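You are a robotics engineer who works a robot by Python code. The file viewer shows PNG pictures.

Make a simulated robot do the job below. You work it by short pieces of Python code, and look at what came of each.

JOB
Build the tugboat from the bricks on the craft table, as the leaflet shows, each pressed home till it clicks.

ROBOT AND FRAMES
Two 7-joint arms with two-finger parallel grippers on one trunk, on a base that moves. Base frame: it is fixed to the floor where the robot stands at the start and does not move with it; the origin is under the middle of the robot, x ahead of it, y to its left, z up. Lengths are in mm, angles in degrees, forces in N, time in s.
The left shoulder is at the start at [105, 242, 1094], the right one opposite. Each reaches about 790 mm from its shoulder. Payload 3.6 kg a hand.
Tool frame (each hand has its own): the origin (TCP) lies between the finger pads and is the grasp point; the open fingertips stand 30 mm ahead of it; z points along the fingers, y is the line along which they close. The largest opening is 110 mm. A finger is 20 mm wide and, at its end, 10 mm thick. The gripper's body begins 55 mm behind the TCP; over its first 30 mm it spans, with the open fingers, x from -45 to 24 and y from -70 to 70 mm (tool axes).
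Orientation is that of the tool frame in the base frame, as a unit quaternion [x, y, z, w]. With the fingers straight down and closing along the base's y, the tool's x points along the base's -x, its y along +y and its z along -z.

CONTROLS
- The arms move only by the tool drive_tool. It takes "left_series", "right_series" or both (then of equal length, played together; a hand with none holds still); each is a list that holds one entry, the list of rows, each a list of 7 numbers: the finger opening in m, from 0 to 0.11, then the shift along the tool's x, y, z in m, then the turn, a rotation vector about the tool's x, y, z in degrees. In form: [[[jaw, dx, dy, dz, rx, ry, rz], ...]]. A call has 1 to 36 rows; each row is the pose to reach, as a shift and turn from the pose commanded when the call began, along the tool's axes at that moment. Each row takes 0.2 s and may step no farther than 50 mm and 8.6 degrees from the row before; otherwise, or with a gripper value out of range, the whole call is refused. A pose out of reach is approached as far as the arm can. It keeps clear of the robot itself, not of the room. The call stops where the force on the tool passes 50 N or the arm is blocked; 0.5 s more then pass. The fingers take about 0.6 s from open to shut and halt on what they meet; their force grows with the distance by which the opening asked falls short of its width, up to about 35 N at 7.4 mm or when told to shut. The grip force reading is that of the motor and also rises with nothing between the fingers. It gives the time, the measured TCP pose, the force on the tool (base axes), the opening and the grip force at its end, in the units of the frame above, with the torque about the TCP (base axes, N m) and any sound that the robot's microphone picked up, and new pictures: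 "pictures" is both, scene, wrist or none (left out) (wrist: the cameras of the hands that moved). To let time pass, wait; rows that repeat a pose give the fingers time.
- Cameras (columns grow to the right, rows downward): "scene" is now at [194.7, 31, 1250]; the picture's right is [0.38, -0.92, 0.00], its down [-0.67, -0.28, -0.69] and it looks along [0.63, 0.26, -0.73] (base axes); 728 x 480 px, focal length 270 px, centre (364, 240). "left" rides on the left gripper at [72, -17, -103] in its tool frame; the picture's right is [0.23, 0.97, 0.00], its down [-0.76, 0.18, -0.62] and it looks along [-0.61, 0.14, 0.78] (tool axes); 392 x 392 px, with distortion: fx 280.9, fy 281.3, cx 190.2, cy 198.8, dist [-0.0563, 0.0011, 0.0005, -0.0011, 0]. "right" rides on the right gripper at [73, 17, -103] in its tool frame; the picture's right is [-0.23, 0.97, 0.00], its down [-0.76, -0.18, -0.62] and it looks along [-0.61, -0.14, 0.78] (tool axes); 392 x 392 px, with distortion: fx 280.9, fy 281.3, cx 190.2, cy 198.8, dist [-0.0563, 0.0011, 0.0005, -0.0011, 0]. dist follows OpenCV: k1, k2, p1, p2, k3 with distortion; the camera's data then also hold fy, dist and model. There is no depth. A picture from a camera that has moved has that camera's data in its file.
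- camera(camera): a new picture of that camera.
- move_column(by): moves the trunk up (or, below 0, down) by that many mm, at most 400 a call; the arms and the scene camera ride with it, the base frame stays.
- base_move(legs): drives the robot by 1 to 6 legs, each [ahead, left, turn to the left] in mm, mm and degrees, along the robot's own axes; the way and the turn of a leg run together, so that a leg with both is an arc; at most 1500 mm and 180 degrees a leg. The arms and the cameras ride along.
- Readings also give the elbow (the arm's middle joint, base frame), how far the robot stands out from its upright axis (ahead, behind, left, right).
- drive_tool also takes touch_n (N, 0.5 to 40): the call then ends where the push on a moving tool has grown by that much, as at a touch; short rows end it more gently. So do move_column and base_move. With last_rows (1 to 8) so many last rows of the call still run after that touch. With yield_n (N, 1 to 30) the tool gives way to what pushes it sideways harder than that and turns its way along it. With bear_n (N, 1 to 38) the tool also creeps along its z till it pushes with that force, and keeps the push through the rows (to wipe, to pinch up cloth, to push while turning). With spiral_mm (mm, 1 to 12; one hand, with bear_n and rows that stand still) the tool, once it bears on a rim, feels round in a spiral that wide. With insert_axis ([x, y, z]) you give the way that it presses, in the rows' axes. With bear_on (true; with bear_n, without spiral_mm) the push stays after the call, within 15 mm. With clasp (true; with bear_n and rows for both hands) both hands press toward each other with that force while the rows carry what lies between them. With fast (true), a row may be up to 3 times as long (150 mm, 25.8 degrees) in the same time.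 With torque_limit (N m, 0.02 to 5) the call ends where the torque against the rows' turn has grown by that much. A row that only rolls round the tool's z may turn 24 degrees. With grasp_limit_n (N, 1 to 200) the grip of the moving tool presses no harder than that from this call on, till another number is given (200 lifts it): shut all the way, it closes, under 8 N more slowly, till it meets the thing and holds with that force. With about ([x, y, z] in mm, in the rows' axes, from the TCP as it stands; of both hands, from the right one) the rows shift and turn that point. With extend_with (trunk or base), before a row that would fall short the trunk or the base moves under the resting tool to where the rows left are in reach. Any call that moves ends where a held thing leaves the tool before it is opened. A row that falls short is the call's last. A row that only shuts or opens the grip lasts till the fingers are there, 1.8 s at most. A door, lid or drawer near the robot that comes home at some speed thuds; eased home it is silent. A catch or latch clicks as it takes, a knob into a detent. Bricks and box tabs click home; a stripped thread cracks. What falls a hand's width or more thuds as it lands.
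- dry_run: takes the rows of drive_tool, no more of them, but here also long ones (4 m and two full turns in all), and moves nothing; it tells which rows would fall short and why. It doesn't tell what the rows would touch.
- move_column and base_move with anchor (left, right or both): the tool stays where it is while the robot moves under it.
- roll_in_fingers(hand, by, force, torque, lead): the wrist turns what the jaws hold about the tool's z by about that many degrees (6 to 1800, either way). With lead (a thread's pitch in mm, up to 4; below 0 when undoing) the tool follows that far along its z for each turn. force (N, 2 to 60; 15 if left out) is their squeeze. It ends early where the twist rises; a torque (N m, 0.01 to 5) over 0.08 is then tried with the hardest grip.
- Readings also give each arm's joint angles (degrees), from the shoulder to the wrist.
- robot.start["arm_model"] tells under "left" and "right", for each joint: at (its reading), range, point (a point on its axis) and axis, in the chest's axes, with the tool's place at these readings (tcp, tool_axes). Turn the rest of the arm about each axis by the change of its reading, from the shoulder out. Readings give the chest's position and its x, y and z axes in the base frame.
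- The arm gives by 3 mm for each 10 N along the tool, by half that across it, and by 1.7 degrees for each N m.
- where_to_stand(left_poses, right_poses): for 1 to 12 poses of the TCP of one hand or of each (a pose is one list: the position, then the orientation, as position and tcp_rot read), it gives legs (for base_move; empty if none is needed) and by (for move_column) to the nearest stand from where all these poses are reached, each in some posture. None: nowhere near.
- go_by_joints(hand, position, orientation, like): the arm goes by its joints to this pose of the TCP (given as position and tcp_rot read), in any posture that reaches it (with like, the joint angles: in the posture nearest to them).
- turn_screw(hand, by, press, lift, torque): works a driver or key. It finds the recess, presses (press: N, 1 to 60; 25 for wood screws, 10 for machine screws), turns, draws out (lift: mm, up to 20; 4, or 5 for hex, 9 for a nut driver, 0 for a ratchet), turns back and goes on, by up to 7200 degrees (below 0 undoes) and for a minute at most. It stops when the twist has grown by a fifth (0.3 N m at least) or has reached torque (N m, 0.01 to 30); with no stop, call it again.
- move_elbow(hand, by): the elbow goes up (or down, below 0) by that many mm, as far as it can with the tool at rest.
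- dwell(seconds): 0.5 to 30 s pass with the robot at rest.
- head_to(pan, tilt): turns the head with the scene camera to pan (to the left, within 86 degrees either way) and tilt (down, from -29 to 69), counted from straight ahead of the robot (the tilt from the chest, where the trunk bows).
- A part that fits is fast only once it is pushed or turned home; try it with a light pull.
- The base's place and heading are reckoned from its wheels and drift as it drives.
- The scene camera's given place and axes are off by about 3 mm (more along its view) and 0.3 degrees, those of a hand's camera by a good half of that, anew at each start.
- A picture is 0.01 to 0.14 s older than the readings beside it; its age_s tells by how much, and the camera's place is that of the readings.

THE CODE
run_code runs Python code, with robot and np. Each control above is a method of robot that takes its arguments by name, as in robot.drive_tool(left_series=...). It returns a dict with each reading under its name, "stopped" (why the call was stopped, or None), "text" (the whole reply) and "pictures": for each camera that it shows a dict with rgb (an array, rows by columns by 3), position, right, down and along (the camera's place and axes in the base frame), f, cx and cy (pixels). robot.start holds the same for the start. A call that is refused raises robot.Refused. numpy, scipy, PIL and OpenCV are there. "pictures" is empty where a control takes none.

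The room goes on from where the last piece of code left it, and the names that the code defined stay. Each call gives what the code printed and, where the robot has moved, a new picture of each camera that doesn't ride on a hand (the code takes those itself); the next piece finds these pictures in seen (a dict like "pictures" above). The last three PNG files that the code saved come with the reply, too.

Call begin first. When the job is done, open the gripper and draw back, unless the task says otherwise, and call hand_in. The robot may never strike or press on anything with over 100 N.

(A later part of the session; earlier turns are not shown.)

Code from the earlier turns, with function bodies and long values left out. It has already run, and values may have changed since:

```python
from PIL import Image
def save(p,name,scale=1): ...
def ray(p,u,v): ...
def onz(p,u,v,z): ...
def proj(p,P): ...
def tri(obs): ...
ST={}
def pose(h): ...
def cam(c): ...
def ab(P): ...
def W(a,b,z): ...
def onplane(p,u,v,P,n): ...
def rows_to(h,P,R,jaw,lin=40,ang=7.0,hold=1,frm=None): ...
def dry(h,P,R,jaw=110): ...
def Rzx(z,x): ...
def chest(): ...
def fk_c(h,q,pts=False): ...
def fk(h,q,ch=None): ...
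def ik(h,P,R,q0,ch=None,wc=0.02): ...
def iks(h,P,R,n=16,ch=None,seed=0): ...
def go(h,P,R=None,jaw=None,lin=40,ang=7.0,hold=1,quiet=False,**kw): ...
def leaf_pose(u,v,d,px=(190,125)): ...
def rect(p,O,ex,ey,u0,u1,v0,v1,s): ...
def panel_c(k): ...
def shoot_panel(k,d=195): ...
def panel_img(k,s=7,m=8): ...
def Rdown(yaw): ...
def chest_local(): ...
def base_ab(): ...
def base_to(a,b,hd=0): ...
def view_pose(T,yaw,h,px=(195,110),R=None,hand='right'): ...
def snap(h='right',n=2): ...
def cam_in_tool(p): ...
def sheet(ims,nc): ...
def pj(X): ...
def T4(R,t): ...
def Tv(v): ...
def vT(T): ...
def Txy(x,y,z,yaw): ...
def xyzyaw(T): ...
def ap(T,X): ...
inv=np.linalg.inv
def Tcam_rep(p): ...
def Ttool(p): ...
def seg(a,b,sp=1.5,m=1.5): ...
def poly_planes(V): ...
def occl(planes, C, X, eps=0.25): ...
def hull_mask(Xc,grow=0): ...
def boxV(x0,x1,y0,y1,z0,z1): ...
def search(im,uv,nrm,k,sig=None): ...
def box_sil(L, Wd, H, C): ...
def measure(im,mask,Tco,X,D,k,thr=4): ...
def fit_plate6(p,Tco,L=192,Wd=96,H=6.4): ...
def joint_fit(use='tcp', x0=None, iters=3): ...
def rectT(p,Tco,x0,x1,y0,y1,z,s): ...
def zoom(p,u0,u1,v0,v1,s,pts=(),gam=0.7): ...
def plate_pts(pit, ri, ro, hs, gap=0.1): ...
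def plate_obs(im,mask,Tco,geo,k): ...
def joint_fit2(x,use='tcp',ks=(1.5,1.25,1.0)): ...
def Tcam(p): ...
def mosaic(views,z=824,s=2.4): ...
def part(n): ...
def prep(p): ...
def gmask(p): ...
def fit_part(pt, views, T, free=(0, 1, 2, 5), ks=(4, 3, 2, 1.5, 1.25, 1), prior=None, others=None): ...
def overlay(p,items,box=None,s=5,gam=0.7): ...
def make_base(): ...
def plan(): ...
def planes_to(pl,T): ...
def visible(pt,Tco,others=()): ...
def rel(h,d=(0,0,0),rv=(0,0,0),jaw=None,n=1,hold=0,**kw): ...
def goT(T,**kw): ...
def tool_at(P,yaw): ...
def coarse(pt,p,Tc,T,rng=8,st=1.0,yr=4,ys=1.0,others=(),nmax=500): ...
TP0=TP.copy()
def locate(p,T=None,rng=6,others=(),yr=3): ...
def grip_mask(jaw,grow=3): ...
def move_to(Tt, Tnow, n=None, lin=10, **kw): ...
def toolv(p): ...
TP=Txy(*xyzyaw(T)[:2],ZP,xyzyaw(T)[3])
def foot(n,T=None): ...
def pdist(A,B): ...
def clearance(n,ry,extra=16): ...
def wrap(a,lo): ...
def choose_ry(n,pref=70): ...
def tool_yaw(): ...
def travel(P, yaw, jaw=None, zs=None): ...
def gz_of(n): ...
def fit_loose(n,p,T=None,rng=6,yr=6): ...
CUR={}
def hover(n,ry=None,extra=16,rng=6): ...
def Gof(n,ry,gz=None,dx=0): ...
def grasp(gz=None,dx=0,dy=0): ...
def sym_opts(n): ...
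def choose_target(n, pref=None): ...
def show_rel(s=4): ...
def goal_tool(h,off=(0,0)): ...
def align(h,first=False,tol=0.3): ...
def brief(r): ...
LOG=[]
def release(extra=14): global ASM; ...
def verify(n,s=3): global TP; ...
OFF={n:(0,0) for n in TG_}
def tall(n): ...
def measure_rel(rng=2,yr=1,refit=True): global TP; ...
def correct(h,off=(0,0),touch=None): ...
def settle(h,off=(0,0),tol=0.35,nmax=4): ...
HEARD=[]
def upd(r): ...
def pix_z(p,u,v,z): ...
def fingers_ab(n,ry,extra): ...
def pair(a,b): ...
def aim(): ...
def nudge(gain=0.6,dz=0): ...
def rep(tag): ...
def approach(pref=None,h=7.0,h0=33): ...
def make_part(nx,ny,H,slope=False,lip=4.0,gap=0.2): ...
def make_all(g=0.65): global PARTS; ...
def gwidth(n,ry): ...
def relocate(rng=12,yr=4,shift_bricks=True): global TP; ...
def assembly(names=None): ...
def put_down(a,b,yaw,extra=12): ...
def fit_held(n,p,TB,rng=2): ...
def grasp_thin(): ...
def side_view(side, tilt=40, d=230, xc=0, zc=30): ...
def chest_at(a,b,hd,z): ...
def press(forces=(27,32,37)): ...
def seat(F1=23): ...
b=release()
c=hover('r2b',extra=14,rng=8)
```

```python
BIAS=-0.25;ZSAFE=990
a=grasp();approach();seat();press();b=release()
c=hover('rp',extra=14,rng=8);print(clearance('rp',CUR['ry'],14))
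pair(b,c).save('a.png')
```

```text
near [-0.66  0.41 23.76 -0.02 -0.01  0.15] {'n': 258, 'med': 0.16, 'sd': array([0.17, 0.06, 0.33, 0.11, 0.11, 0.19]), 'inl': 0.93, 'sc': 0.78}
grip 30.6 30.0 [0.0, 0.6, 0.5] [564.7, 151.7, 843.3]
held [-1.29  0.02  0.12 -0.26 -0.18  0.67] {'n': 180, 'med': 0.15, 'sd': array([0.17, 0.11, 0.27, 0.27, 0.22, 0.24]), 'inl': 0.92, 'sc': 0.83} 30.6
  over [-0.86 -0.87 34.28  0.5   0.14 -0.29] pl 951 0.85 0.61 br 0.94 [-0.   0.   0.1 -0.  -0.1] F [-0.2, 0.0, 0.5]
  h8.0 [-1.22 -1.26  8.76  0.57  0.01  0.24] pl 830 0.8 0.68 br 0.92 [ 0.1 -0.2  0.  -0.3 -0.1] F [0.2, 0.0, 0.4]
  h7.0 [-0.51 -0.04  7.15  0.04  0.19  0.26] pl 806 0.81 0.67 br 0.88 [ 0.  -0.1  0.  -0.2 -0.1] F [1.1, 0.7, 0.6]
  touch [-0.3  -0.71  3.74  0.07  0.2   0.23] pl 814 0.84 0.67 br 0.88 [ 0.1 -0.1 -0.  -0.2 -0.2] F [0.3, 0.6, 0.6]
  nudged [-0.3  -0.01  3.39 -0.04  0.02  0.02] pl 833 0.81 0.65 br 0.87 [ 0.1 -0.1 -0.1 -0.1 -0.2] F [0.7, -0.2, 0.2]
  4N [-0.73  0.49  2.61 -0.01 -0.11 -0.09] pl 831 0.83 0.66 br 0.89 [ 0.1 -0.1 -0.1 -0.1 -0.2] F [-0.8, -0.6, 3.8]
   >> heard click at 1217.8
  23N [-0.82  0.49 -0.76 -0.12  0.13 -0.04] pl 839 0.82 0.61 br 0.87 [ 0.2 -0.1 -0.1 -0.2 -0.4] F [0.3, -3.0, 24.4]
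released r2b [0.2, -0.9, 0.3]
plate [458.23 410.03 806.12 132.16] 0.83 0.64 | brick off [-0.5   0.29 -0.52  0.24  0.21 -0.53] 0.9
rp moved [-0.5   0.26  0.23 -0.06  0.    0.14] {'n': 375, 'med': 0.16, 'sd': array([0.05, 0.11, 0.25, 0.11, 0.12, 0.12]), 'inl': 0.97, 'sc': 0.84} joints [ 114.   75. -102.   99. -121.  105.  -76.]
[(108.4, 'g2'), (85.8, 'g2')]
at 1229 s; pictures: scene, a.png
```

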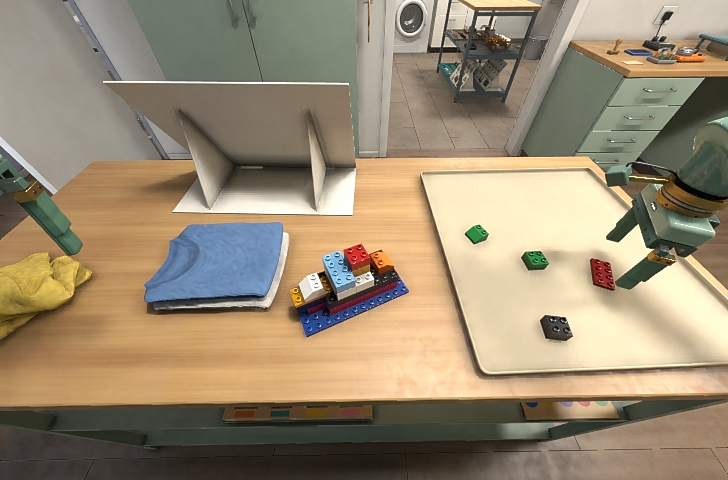

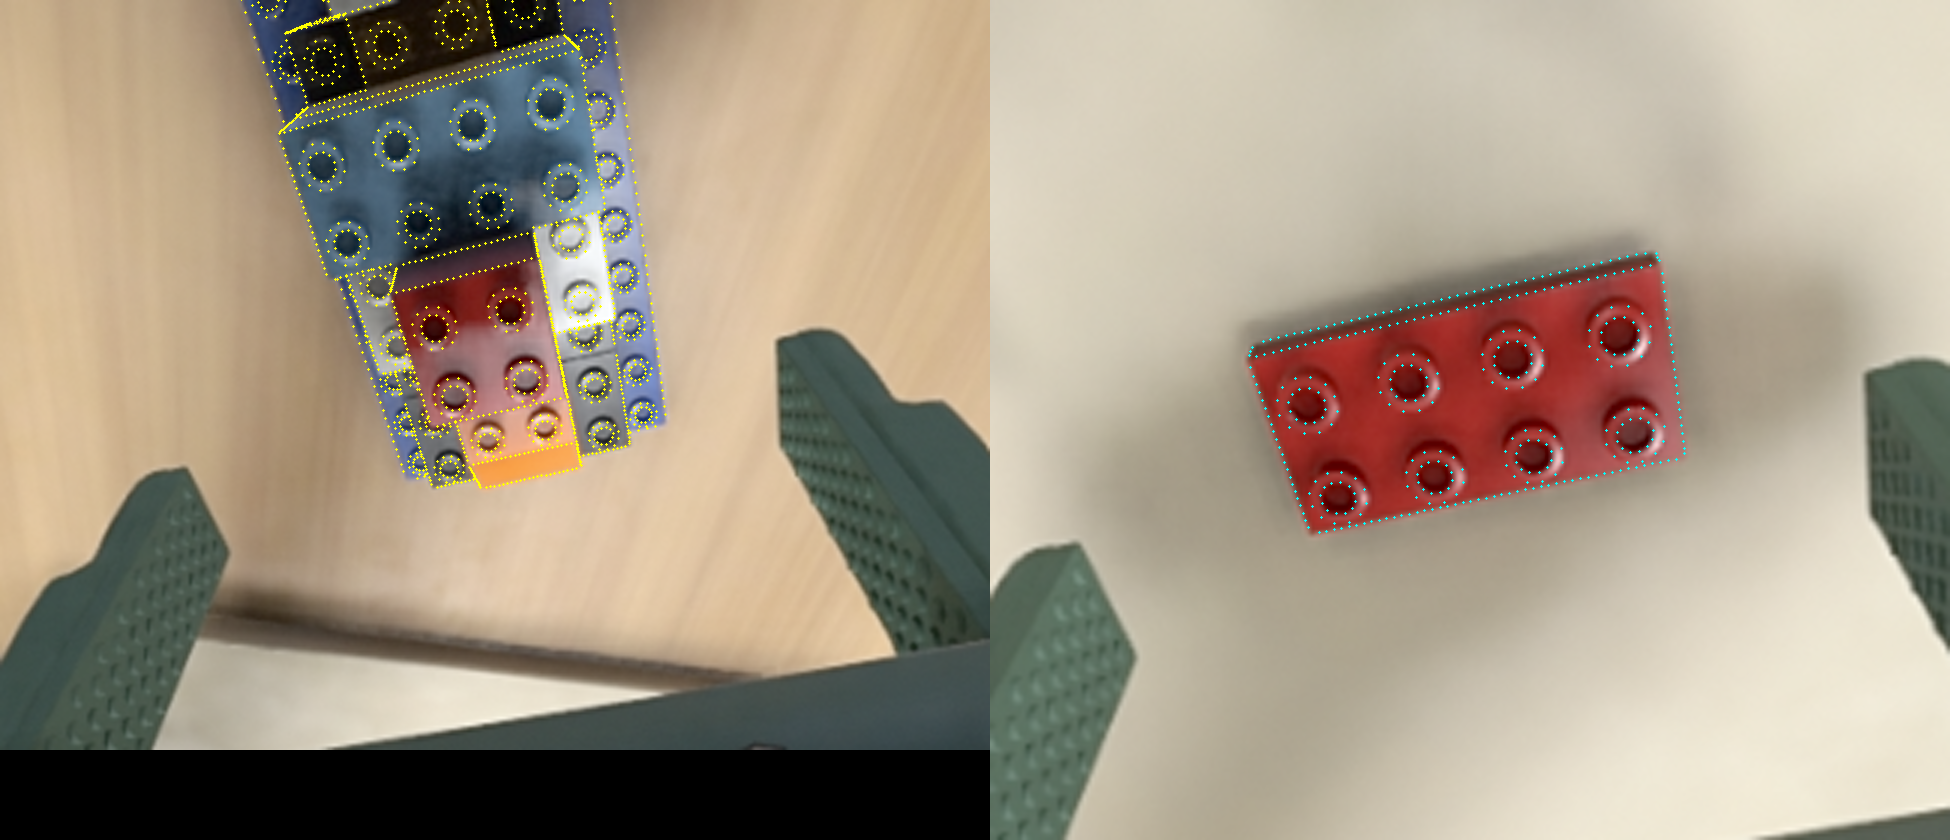

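```python
AIMOFF=np.zeros(2)
def aim():
    tx=(inv(CUR['Tpl'])@toolv(CUR['p']))[:2,0];return BIAS*tx/np.linalg.norm(tx)+AIMOFF
AIMOFF=np.array([0,0.2]);ZSAFE=1000
a=grasp_thin();approach();seat();press();b=release()
c=hover('k2',extra=14,rng=8);print(clearance('k2',CUR['ry'],14),fingers_ab('k2',CUR['ry'],14))
pair(b,c).save('a.png')
```

```text
near [ 0.03  0.45 18.97  0.02 -0.09 -0.32] {'n': 375, 'med': 0.2, 'sd': array([0.05, 0.1 , 0.21, 0.11, 0.11, 0.11]), 'inl': 0.93, 'sc': 0.83}
floor True [625.3, -33.3, 833.7] [0.0, 0.2, 1.8]
[625.6, -33.6, 836.4] [-0.6, -0.1, 0.2]
grip 62.8 33.1 [0.3, 1.0, 0.6] [625.5, -33.7, 836.4]
held [ 0.19  0.96 -0.26 -0.37  0.05  0.09] {'n': 321, 'med': 0.17, 'sd': array([0.07, 0.13, 0.22, 0.23, 0.27, 0.16]), 'inl': 0.93, 'sc': 0.84} 62.8
go: None err 5.5 0.2 clock: 1245.7
go: None err 3.0 0.4 clock: 1246.8
  over [-0.19 -1.03 33.88  0.16  0.7   0.01] pl 1320 0.77 0.69 br 0.9 [-0.  -0.1  0.  -0.2  0.1] F [-0.2, 0.7, -0.3]
  h29.0 [ 0.17 -1.28 30.5  -0.05  0.25  0.03] pl 1357 0.76 0.67 br 0.9 [-0.  -0.1  0.  -0.2  0.1] F [-0.5, 0.0, 0.6]
  h29.0 [ 1.41  0.32 29.37 -0.14  0.22  0.06] pl 1384 0.78 0.66 br 0.89 [-0.  -0.1  0.  -0.2  0. ] F [-0.5, -0.3, 0.3]
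  h8.0 [ 2.65  0.46  9.79 -0.08  0.4   0.18] pl 1475 0.8 0.62 br 0.92 [-0.  -0.   0.1 -0.2  0.1] F [-0.4, 0.5, -0.3]
  h7.0 [-0.32  0.59  6.77  0.16 -0.66  0.11] pl 1450 0.79 0.68 br 0.95 [-0.1 -0.  -0.   0.1  0.1] F [0.5, -0.1, -0.8]
  touch [-0.14  0.2   2.77  0.25 -0.48  0.08] pl 1424 0.77 0.64 br 0.95 [-0.  -0.   0.  -0.   0.1] F [0.2, -0.7, -1.5]
  4N [-0.15  0.28  2.57  0.04 -0.4   0.1 ] pl 1410 0.79 0.62 br 0.95 [-0.   0.   0.1 -0.   0.1] F [0.0, 0.3, 3.5]
  23N [-0.05  0.35 -0.41 -0.1  -0.32  0.05] pl 1378 0.79 0.67 br 0.95 [-0.   0.   0.1 -0.1  0.1] F [3.0, -1.8, 21.4]
   >> heard click at 1266.1
  27N [-0.17  0.34 -0.72 -0.02 -0.01  0.05] pl 1376 0.79 0.67 br 0.94 [-0.  -0.1  0.1 -0.3  0.2] F [1.5, -1.7, 25.6]
released rp [1.0, 0.3, 0.3]
plate [458.83 410.43 806.56 132.14] 0.86 0.67 | brick off [ 0.11  0.07 -0.53  0.03 -0.15 -0.06] 0.88
k2 moved [ 0.5   0.83  0.31 -0.01 -0.01  0.18] {'n': 237, 'med': 0.11, 'sd': array([0.17, 0.06, 0.36, 0.11, 0.12, 0.2 ]), 'inl': 0.94, 'sc': 0.78} joints [ 109.   76.  -95.  135. -124.  108.  -58.]
[(82.9, 'g2'), (140.6, 'g2')] [[[502.5, -78.7], [504.9, -58.8], [515.9, -60.2], [513.4, -80.0]], [[457.2, -73.2], [459.6, -53.3], [448.7, -52.0], [446.2, -71.8]]]
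at 1278 s; pictures: scene, a.png
```

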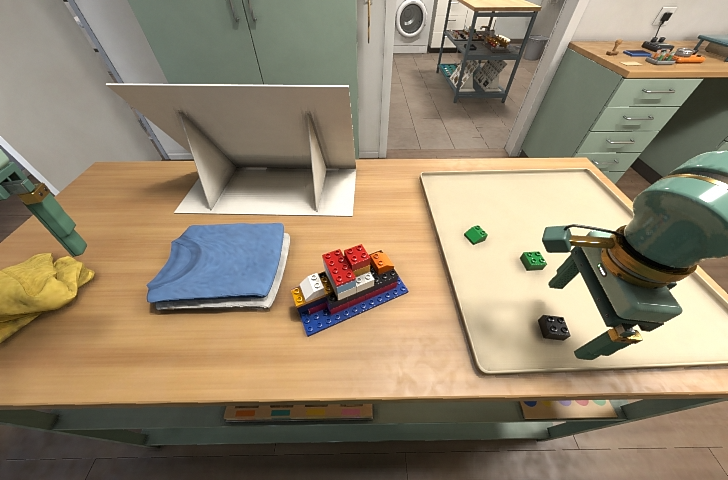

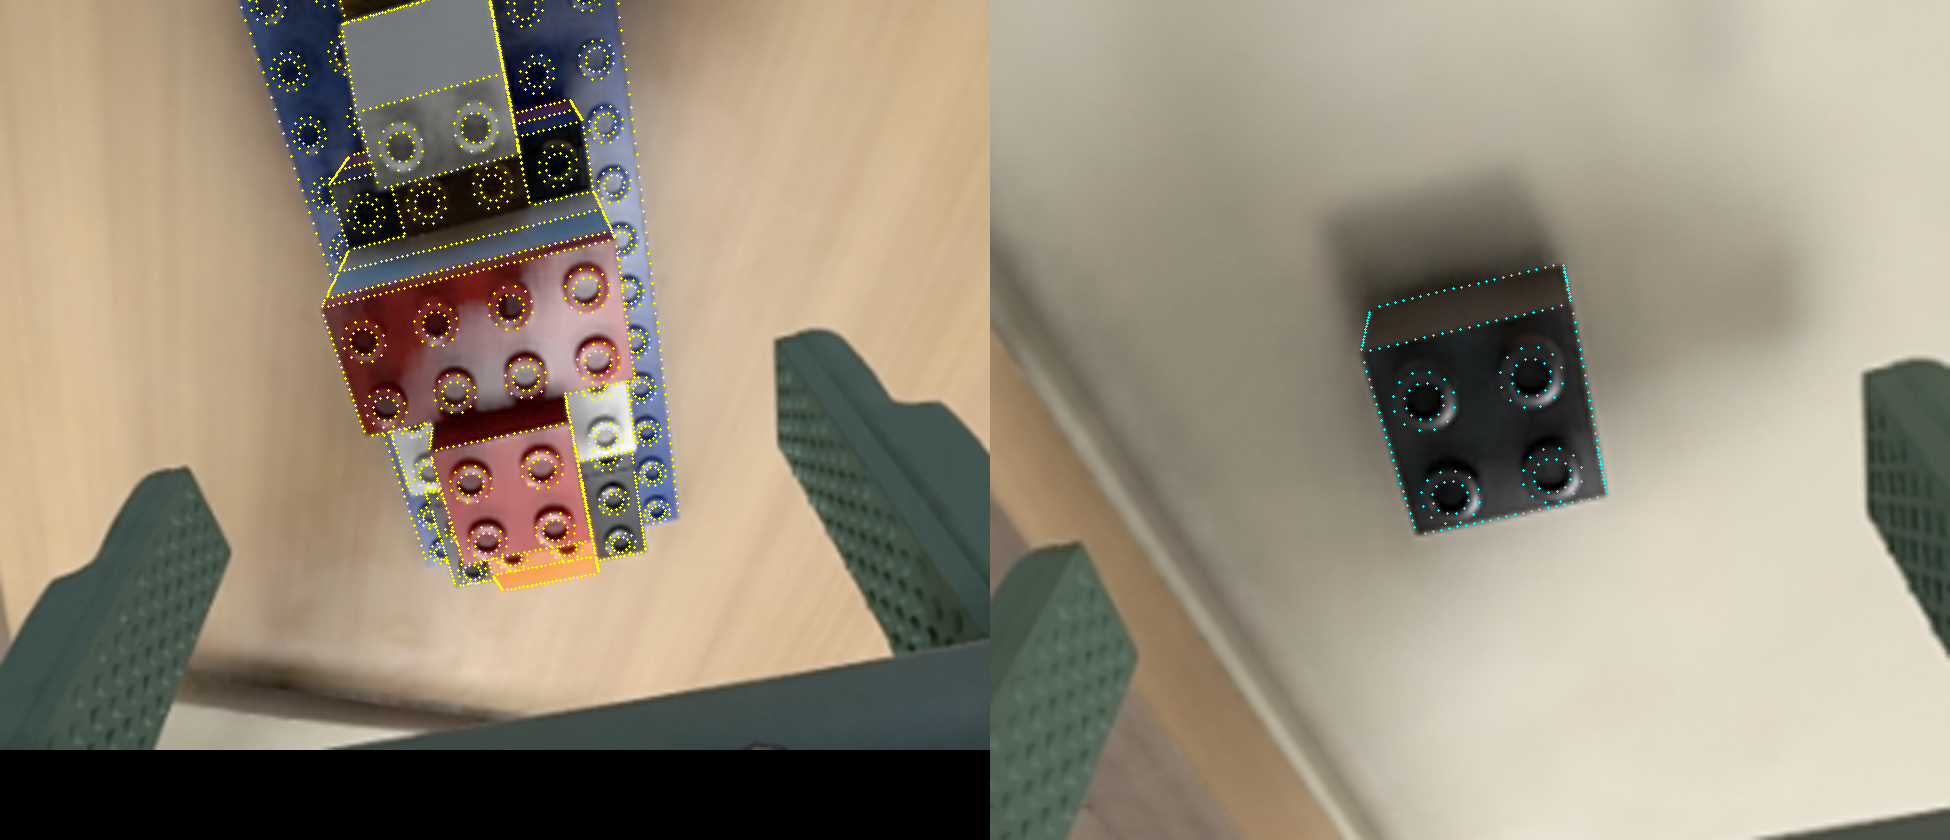

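```python
AIMOFF=np.array([-0.25,0.3])
a=grasp();approach();seat();press();b=release()
c=hover('gs',ry=0,extra=14,rng=8);print(clearance('gs',CUR['ry'],14))
pair(b,c).save('a.png')
```

```text
near [ 0.7  -0.41 23.96  0.05  0.13  0.16] {'n': 252, 'med': 0.15, 'sd': array([0.16, 0.06, 0.3 , 0.11, 0.12, 0.19]), 'inl': 0.9, 'sc': 0.81}
grip 30.5 31.5 [0.0, -0.2, 1.3] [481.8, 72.4, 844.0]
held [-0.16  0.15 -0.54 -0.12 -0.2   0.21] {'n': 175, 'med': 0.13, 'sd': array([0.18, 0.11, 0.28, 0.27, 0.23, 0.25]), 'inl': 0.84, 'sc': 0.8} 30.5
  over [ 1.12 -0.76 35.79  0.42  0.54 -0.14] pl 1051 0.78 0.63 br 0.9 [ 0.1 -0.1 -0.  -0.1 -0.2] F [0.8, -0.3, -0.3]
  h8.0 [ 0.41 -0.23  9.08  0.2   0.02 -0.2 ] pl 945 0.83 0.65 br 0.91 [ 0.1 -0.   0.  -0.  -0.2] F [0.3, 0.1, -0.5]
  h7.0 [-0.66 -0.36  7.48  0.24  0.01 -0.13] pl 956 0.8 0.66 br 0.91 [ 0.1 -0.  -0.  -0.1 -0.2] F [0.4, -0.1, 0.9]
  h7.0 [-0.62 -0.34  7.57  0.26 -0.03 -0.15] pl 933 0.8 0.66 br 0.93 [ 0.1 -0.  -0.  -0.1 -0.2] F [0.5, 0.0, 0.0]
  h7.0 [-0.31 -0.17  6.84 -0.36 -0.18  0.37] pl 912 0.82 0.65 br 0.94 [ 0.1 -0.1 -0.  -0.1 -0.2] F [0.0, -0.4, 0.4]
  h7.0 [-0.23 -0.08  6.56 -0.09 -0.02 -0.06] pl 926 0.79 0.65 br 0.91 [ 0.1 -0.  -0.  -0.1 -0.2] F [-0.5, -0.6, -0.8]
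  touch [-0.59  0.34  3.13 -0.1   0.07 -0.15] pl 906 0.82 0.66 br 0.9 [ 0.1  0.   0.  -0.  -0.2] F [-0.6, 0.2, -1.0]
  4N [-0.61  0.38  2.79 -0.21  0.05 -0.12] pl 926 0.83 0.66 br 0.88 [ 0.1 -0.  -0.  -0.1 -0.2] F [0.5, -0.9, 3.9]
   >> heard click at 1307.3
  23N [-0.44  0.34 -0.31 -0.39  0.19 -0.09] pl 909 0.86 0.64 br 0.9 [ 0.1 -0.   0.  -0.  -0.2] F [1.9, 0.5, 24.3]
released k2 [-0.5, -1.1, 0.8]
plate [458.36 410.66 806.94 132.34] 0.81 0.61 | brick off [-0.62  0.42 -0.81  0.2   0.57 -0.87] 0.86
gs moved [-0.4   0.63 -0.05  0.02  0.02  0.05] {'n': 213, 'med': 0.17, 'sd': array([0.19, 0.08, 0.41, 0.12, 0.12, 0.28]), 'inl': 0.87, 'sc': 0.69} joints [ 112.   40. -100.   85. -116.  103. -101.]
[(109.5, 'g2'), (58.1, 'g2')]
at 1318 s; pictures: scene, a.png
```

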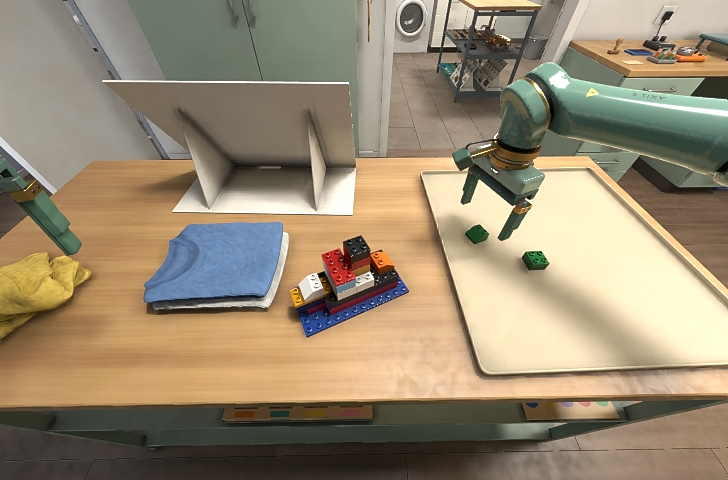

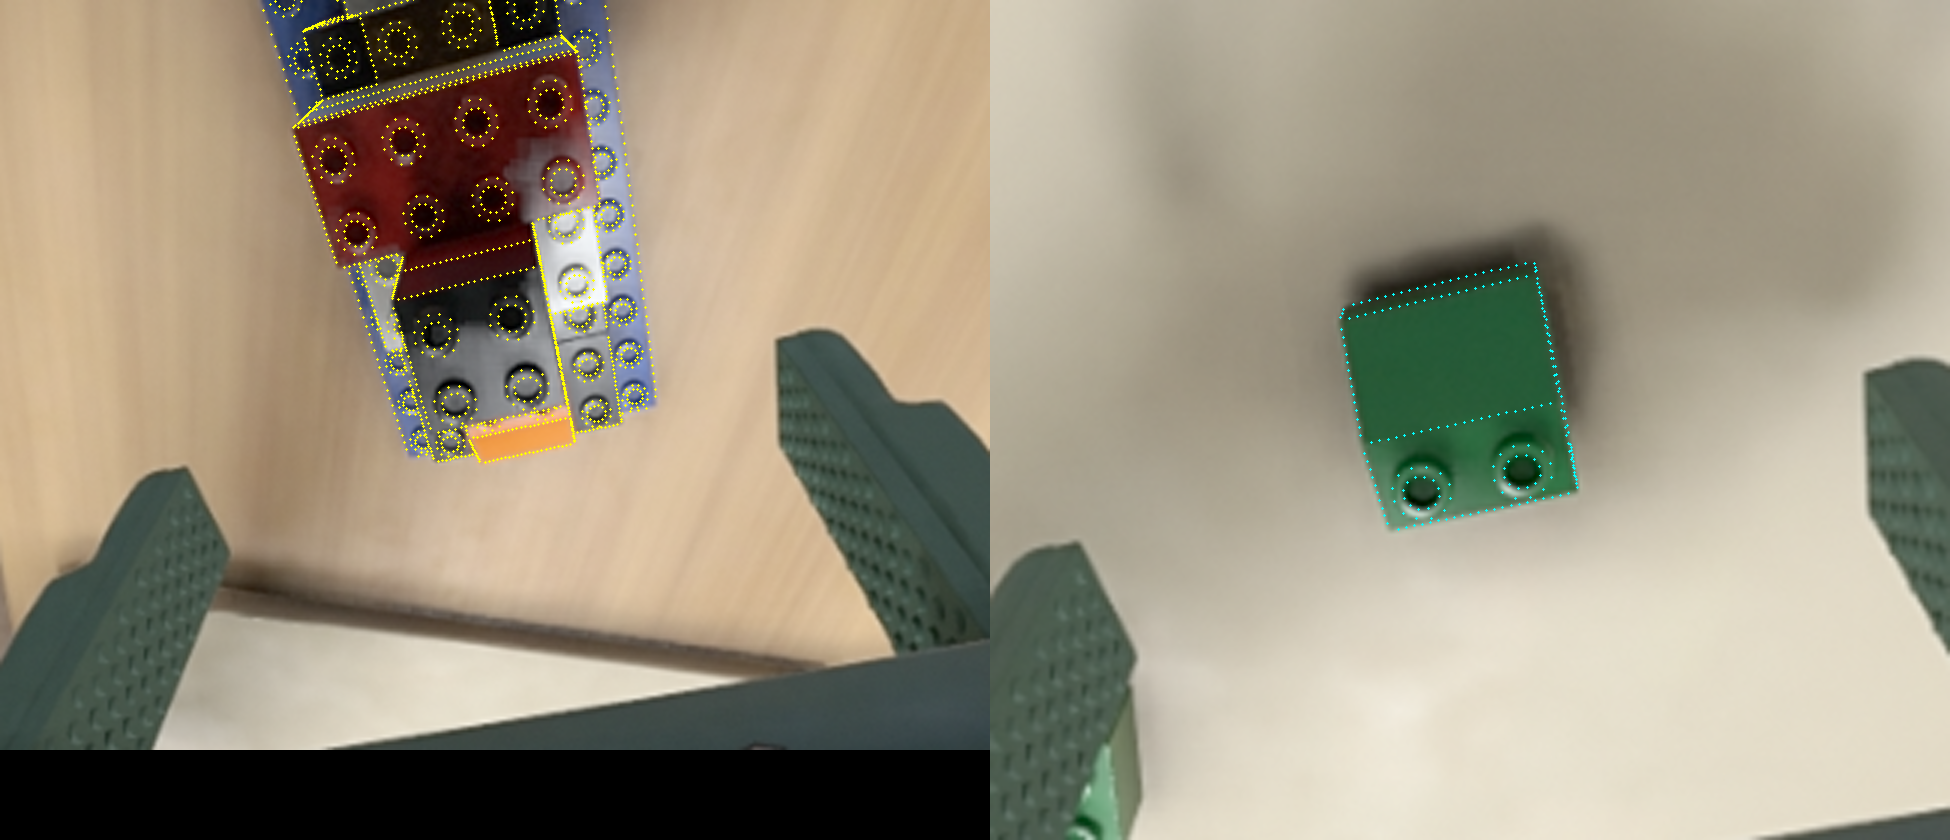

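```python
AIMOFF=np.array([0,0.25]);ZSAFE=1010;OFF['gs']=(2.2,0)
a=grasp(dx=-2);approach(h0=46);seat();press();b=release()
pair(a,b).save('a.png')
for l in LOG: print(l)
print(HEARD)
```

```text
near [ 0.74 -0.62 22.37 -0.24  0.06 -0.21] {'n': 212, 'med': 0.21, 'sd': array([0.17, 0.08, 0.35, 0.12, 0.12, 0.26]), 'inl': 0.79, 'sc': 0.71}
grip 30.8 31.5 [0.0, -0.4, 0.3] [657.1, 194.4, 843.0]
held [-0.09 -0.13 -0.02  0.09  0.32  0.25] {'n': 139, 'med': 0.16, 'sd': array([0.17, 0.11, 0.3 , 0.3 , 0.3 , 0.29]), 'inl': 0.94, 'sc': 0.79} 30.8
  over [ 2.42 -0.72 47.83  0.34  0.36  0.53] pl 1259 0.81 0.69 br 0.92 [-0.1  0.  -0.   0.1  0.2] F [0.0, 0.2, 1.2]
  h42.0 [ 1.92 -0.24 42.03  0.42  0.19 -0.06] pl 1300 0.79 0.68 br 0.91 [0.  0.  0.1 0.1 0.1] F [0.1, 0.3, -0.5]
  h8.0 [ 1.7  -0.56  8.62 -0.51 -0.02 -0.19] pl 1297 0.81 0.68 br 0.91 [ 0.  -0.2  0.  -0.2  0.1] F [0.1, -0.3, 0.1]
  h7.0 [-0.26  0.43  7.88 -0.03 -0.04  0.17] pl 1260 0.83 0.66 br 0.94 [ 0.  -0.2 -0.  -0.2 -0. ] F [0.4, 0.0, 0.2]
  touch [ 0.08  0.    3.88 -0.05  0.04  0.18] pl 1202 0.81 0.65 br 0.94 [ 0.  -0.2 -0.  -0.2 -0. ] F [0.8, 0.3, -1.1]
  nudged [ 0.1  -0.53  4.42  0.05 -0.01  0.18] pl 1229 0.8 0.66 br 0.92 [ 0.1 -0.2  0.  -0.1 -0.1] F [0.4, 0.6, -0.6]
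  nudged [-0.41  0.65  5.   -0.04 -0.02 -0.29] pl 1242 0.8 0.67 br 0.96 [ 0.  -0.2 -0.  -0.2  0. ] F [0.6, 0.9, 0.4]
  nudged [-0.44  0.05  5.33  0.02  0.   -0.35] pl 1249 0.78 0.66 br 0.94 [ 0.  -0.2 -0.  -0.2  0. ] F [-0.3, 0.0, -0.2]
  4N [ 0.02 -0.1   3.05 -0.04  0.03  0.22] pl 1209 0.8 0.61 br 0.9 [ 0.  -0.2  0.  -0.1  0. ] F [0.8, 0.3, 2.5]
   >> heard click at 1349.0
  23N [ 0.03 -0.11 -0.32 -0.38  0.1   0.2 ] pl 1161 0.83 0.68 br 0.87 [-0.  -0.2  0.  -0.1  0.1] F [-0.6, 0.1, 24.1]
released gs [-1.2, -0.3, 1.5]
plate [459.35 408.86 805.81 132.31] 0.8 0.62 | brick off [ 0.52  0.15  0.72  0.67 -0.48 -0.32] 0.85
('r4a', ['click'], [0.08, 0.47, -0.21, 0.49, -0.48, -0.12])
('r4b', False, [0.43, -0.11, 3.35, 0.21, 0.43, -0.08])
('r4b', True, [-0.5, 0.19, -0.77, 0.22, -0.22, -0.24])
('r4c', True, [-0.66, 0.16, -0.46, 0.27, 0.08, -0.21])
('r2a', True, [-1.11, 0.2, -1.55, 0.11, 0.23, -0.14])
('k4b', True, [-0.11, 0.32, -0.23, 0.11, 0.4, -0.01])
('k4a', True, [0.15, 0.35, -0.15, -0.08, -0.25, -0.18])
('k4c', True, [-0.46, -0.07, -0.9, -0.09, 0.23, -0.22])
('k4d', True, [-0.2, 0.01, -0.52, -0.03, -0.09, 0.08])
('k3', True, [-0.04, 0.37, -0.02, 0.54, -0.0, -0.01])
('os', True, [-0.02, 0.02, 0.46, -0.27, -0.15, -0.16])
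('yp', True, [-0.13, 0.17, -0.04, -0.14, 0.18, -0.01])
('w4b', True, [-0.19, 0.13, 0.23, -0.33, 0.25, -0.11])
('ws', True, [-0.02, -0.08, 0.28, -0.36, 0.15, -0.06])
('w4a', True, [-0.26, 0.16, -0.27, 0.1, 0.19, -0.07])
('y2', True, [-0.48, 0.13, -0.37, -0.31, 0.4, -0.2])
('b4', True, [-0.08, 0.22, -0.44, 0.0, 0.49, 0.06])
('r2b', True, [-0.82, 0.49, -0.76, -0.12, 0.13, -0.04])
('rp', True, [-0.17, 0.34, -0.72, -0.02, -0.01, 0.05])
('k2', True, [-0.44, 0.34, -0.31, -0.39, 0.19, -0.09])
('gs', True, [0.03, -0.11, -0.32, -0.38, 0.1, 0.2])
[(400.4, 'r4b', 'click'), (446.3, 'r4c', 'click'), (488.4, 'r2a', 'click'), (541.8, 'k4b', 'click'), (584.6, 'k4a', 'click'), (635.7, 'k4c', 'click'), (713.0, 'k4d', 'click'), (755.4, 'k3', 'click'), (801.9, 'os', 'click'), (854.8, 'yp', 'click'), (931.1, 'w4b', 'click'), (984.2, 'ws', 'click'), (1097.9, 'w4a', 'click'), (1135.4, 'y2', 'click'), (1179.4, 'b4', 'click'), (1217.8, 'r2b', 'click'), (1266.1, 'rp', 'click'), (1307.3, 'k2', 'click'), (1349.0, 'gs', 'click')]
at 1355 s; pictures: scene, a.png
```

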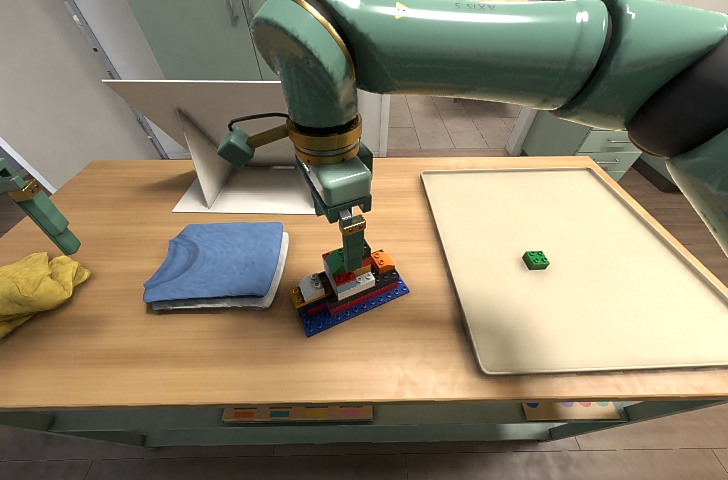

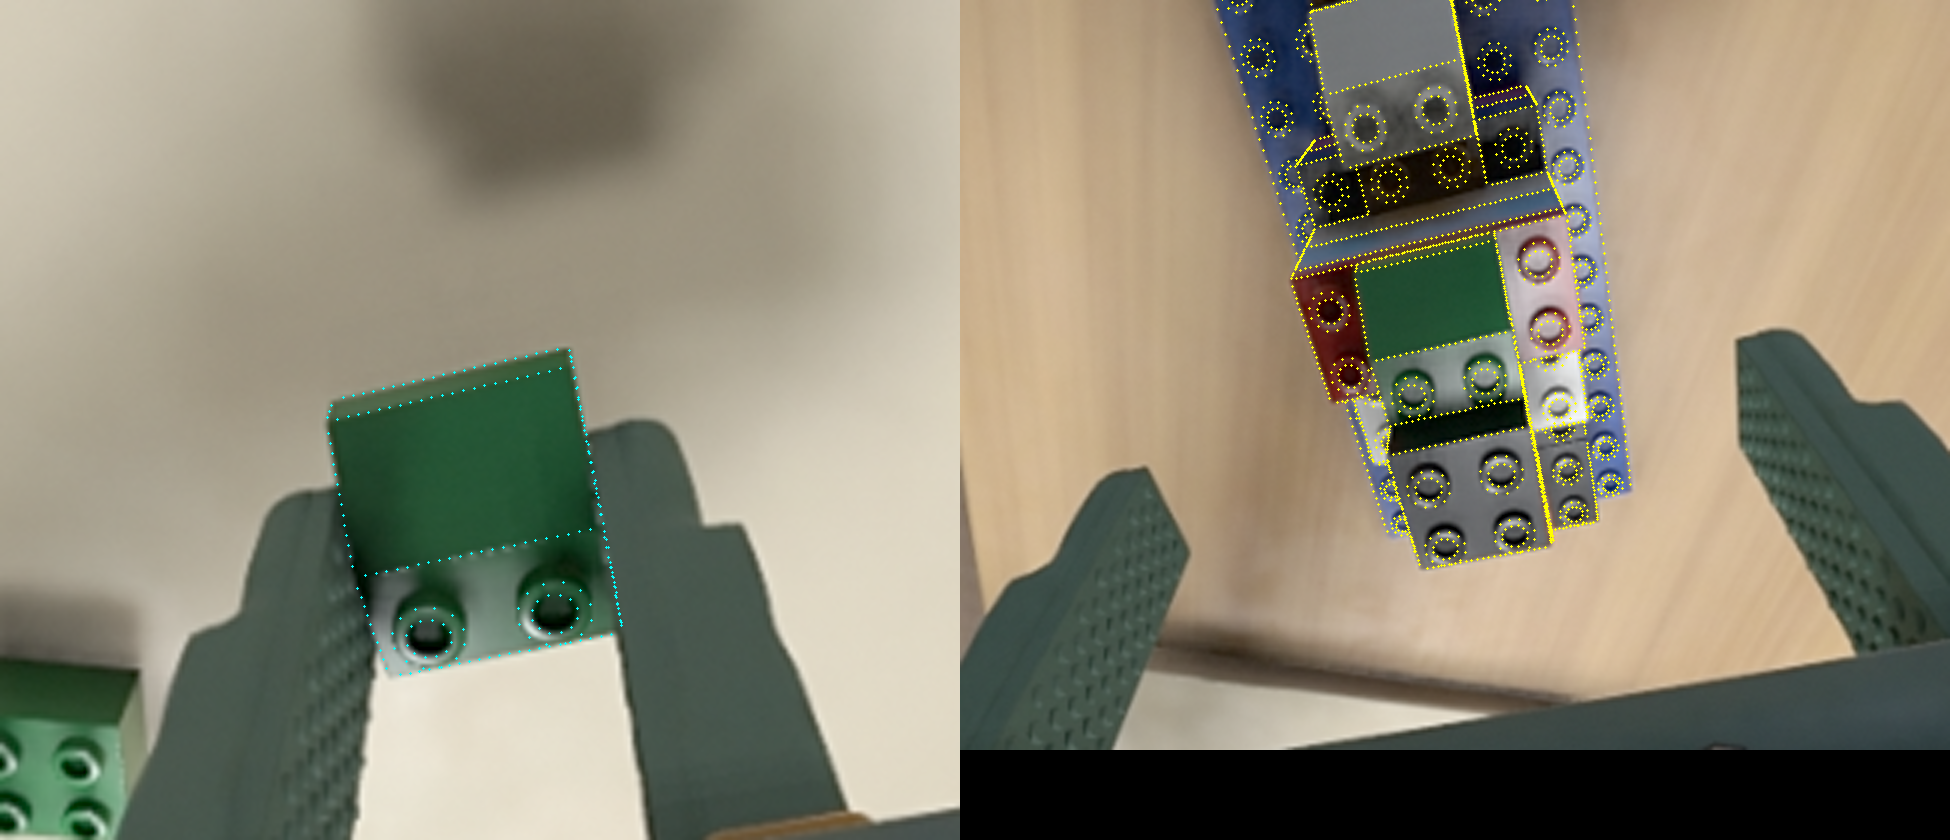

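```python
PY=xyzyaw(TP)[3];ZSAFE=1030
P,R=view_pose(TP[:3,3]+[0,0,50],PY-90,290,px=(195,75))
travel(P,PY-90,jaw=110);ptop=snap();Tt_,info=locate(ptop,rng=4);print(xyzyaw(Tt_),info)
outs=[zoom(ptop,50,340,0,190,4,gam=0.6)]
P,R,vw=side_view(-1,tilt=22,d=270,zc=50);print(ab(P),vw,ab(P+R.apply([0,0,-190])),dry('right',P,R))
go('right',P,R,lin=25,ang=5);pside=snap();T2,info=locate(pside,rng=4);print(xyzyaw(T2),info)
outs.append(zoom(pside,50,340,0,220,4,gam=0.6))
Image.fromarray(outs[0]).save('a.png');Image.fromarray(outs[1]).save('b.png')
```

```text
[458.58 409.06 806.48 132.46] {'n': 2713, 'med': 0.23, 'sd': array([0.04, 0.05, 0.14, 0.04, 0.04, 0.03]), 'inl': 0.84, 'sc': 0.64}
[623.05 293.41 992.07] [-0.53 -0.39 -0.75] [ 687.01  324.62 1168.23] every row is in reach
[459.42 408.6  805.82 132.41] {'n': 2719, 'med': 0.27, 'sd': array([0.04, 0.07, 0.09, 0.05, 0.03, 0.04]), 'inl': 0.77, 'sc': 0.7}
at 1363 s; pictures: scene, a.png, b.png
```

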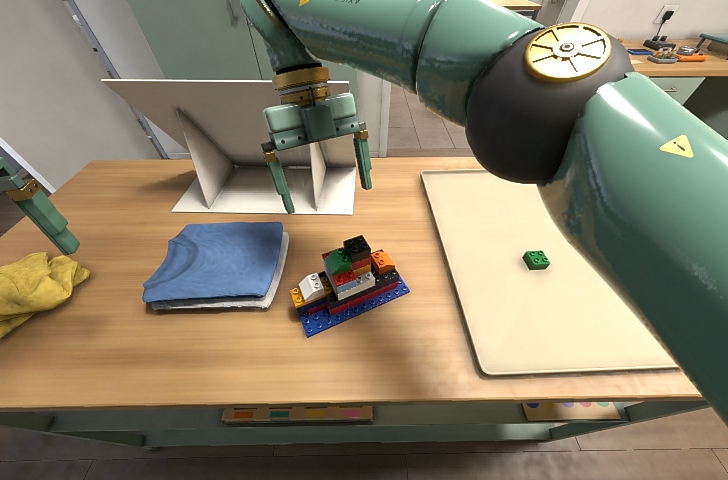

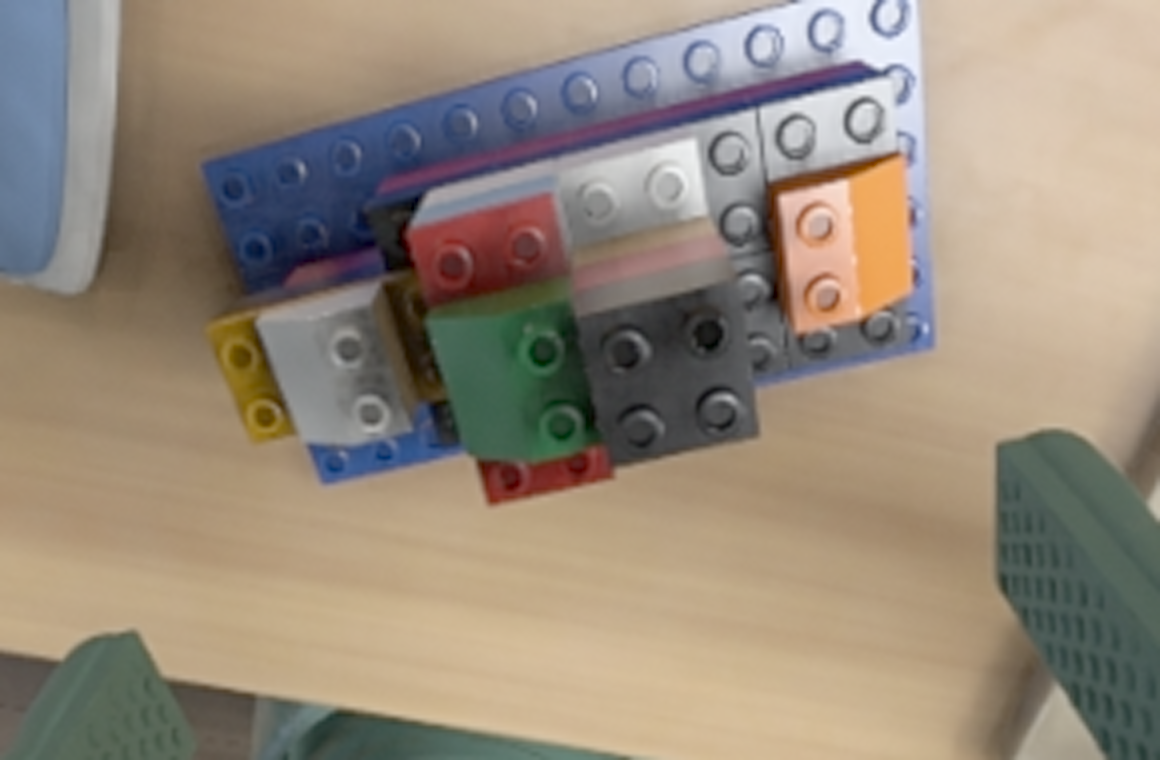

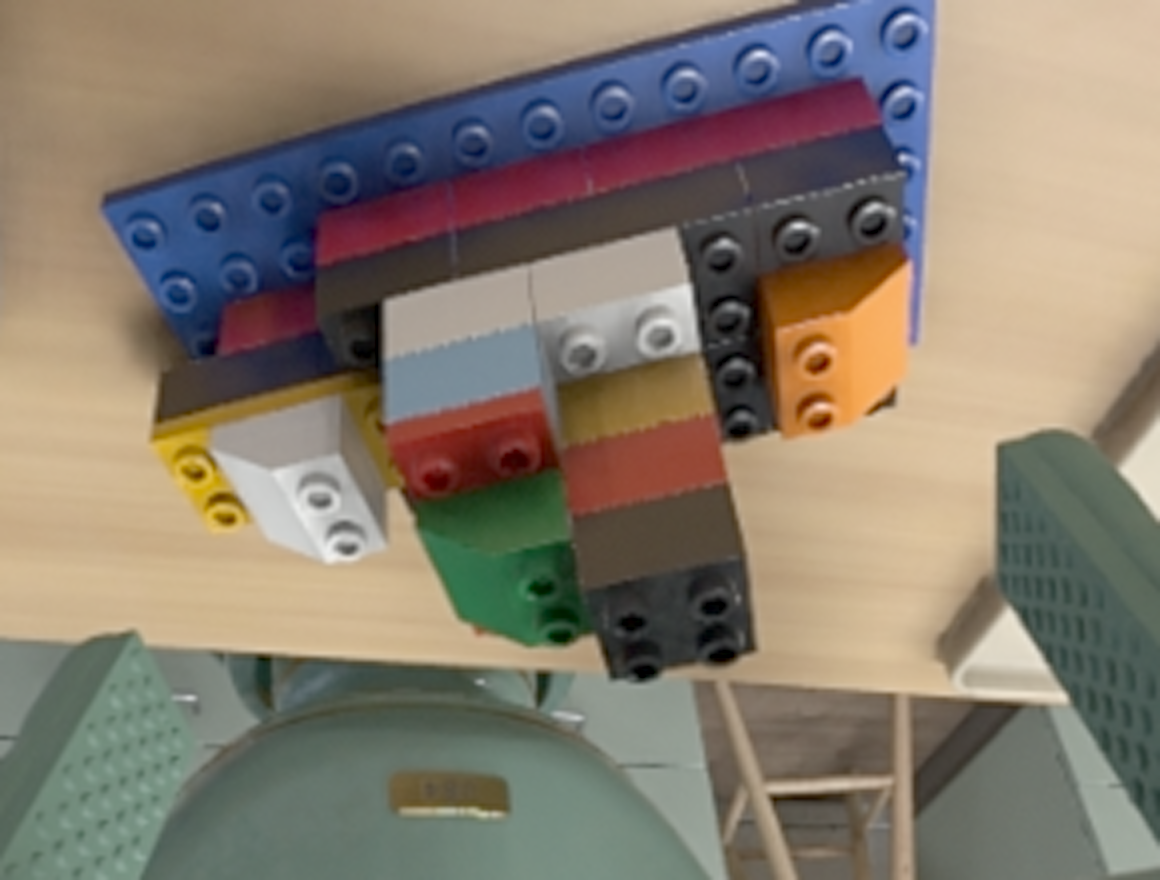

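```python
go('right',W(560,230,1060),Rdown(PY-90),lin=25,ang=5)
go('right',W(470,-40,1100),Rdown(120),jaw=110,lin=30,ang=5)
r=upd(robot.move_column(by=80));print(r['stopped'])
r=upd(robot.base_move(legs=[[-90,0,0]]));print(r['stopped'])
r=upd(robot.head_to(pan=10,tilt=50));upd(robot.dwell(seconds=2))
ps=cam('scene');save(ps,'a.png',2)
print(ST['left_gripper_width'],ST['right_gripper_width'],ST['left_contact_force'],ST['right_contact_force'],ab(pose('left')[0]),ab(pose('right')[0]))
print('plate from start',np.linalg.norm(TP[:2,3]-TP0[:2,3]),xyzyaw(TP)[3]-xyzyaw(TP0)[3],HEARD[-1])
```

```text
None
None
109.8 109.8 [0.7, -0.6, -0.5] [1.0, 0.3, -0.5] [ 392.54  636.2  1095.3 ] [ 380.    -41.94 1181.8 ]
plate from start 35.51851775073189 5.01459948153412 (1349.0, 'gs', 'click')
at 1374 s; pictures: scene, a.png
```

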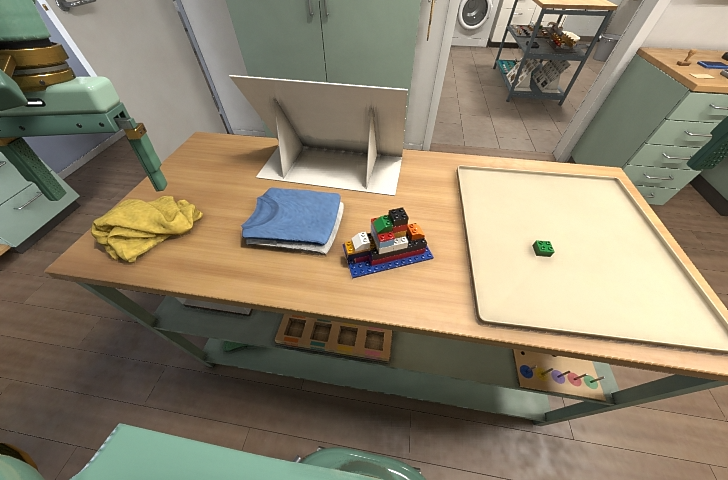

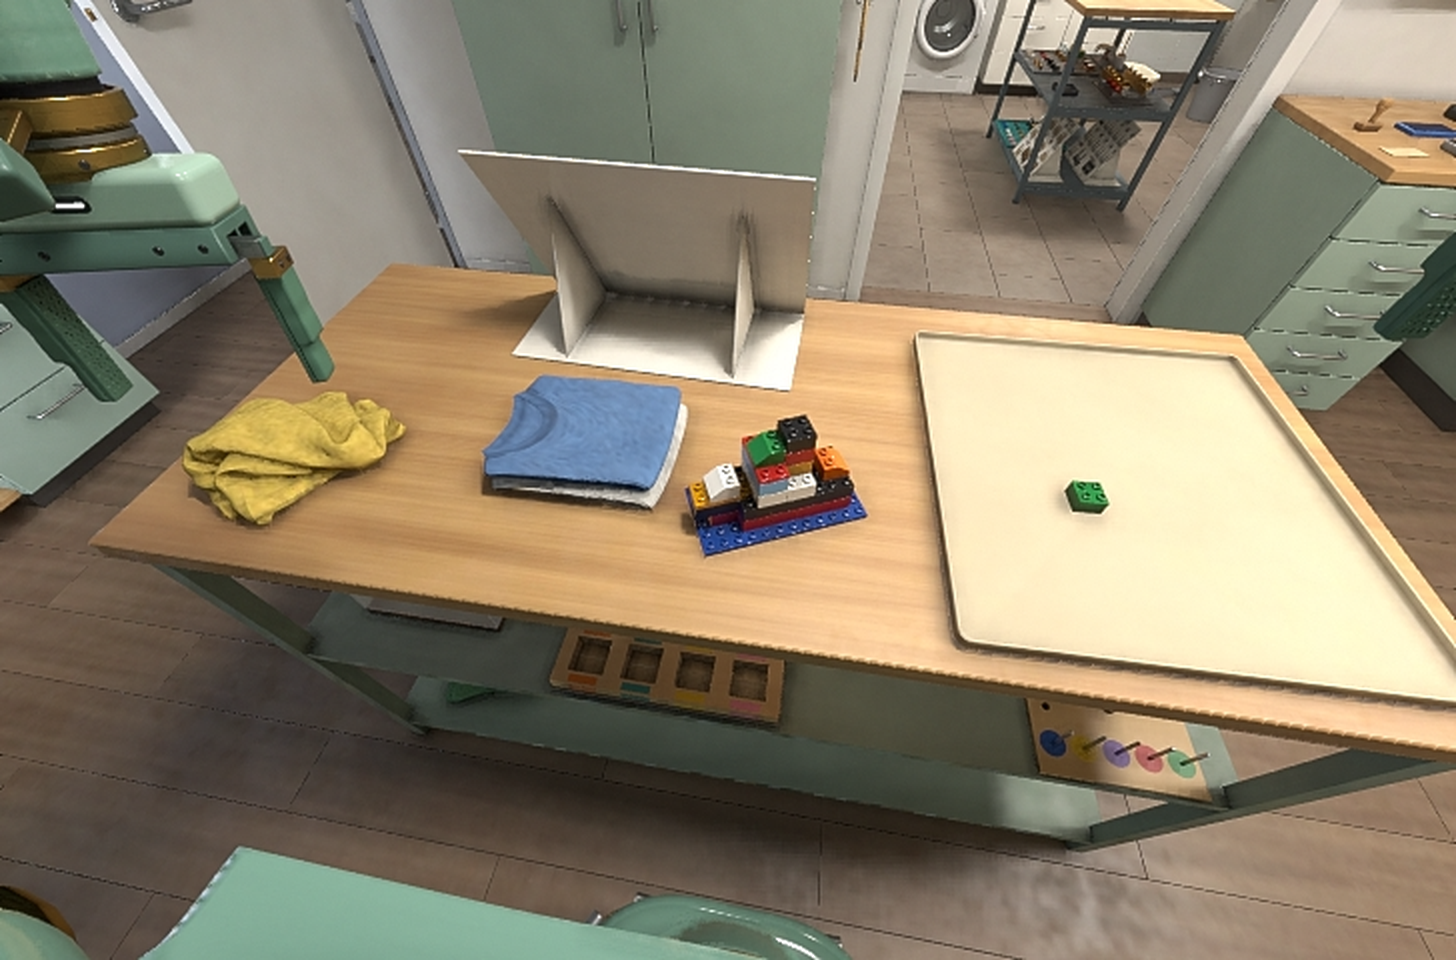

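Request:
hand_in()

```text
Handed in.
```

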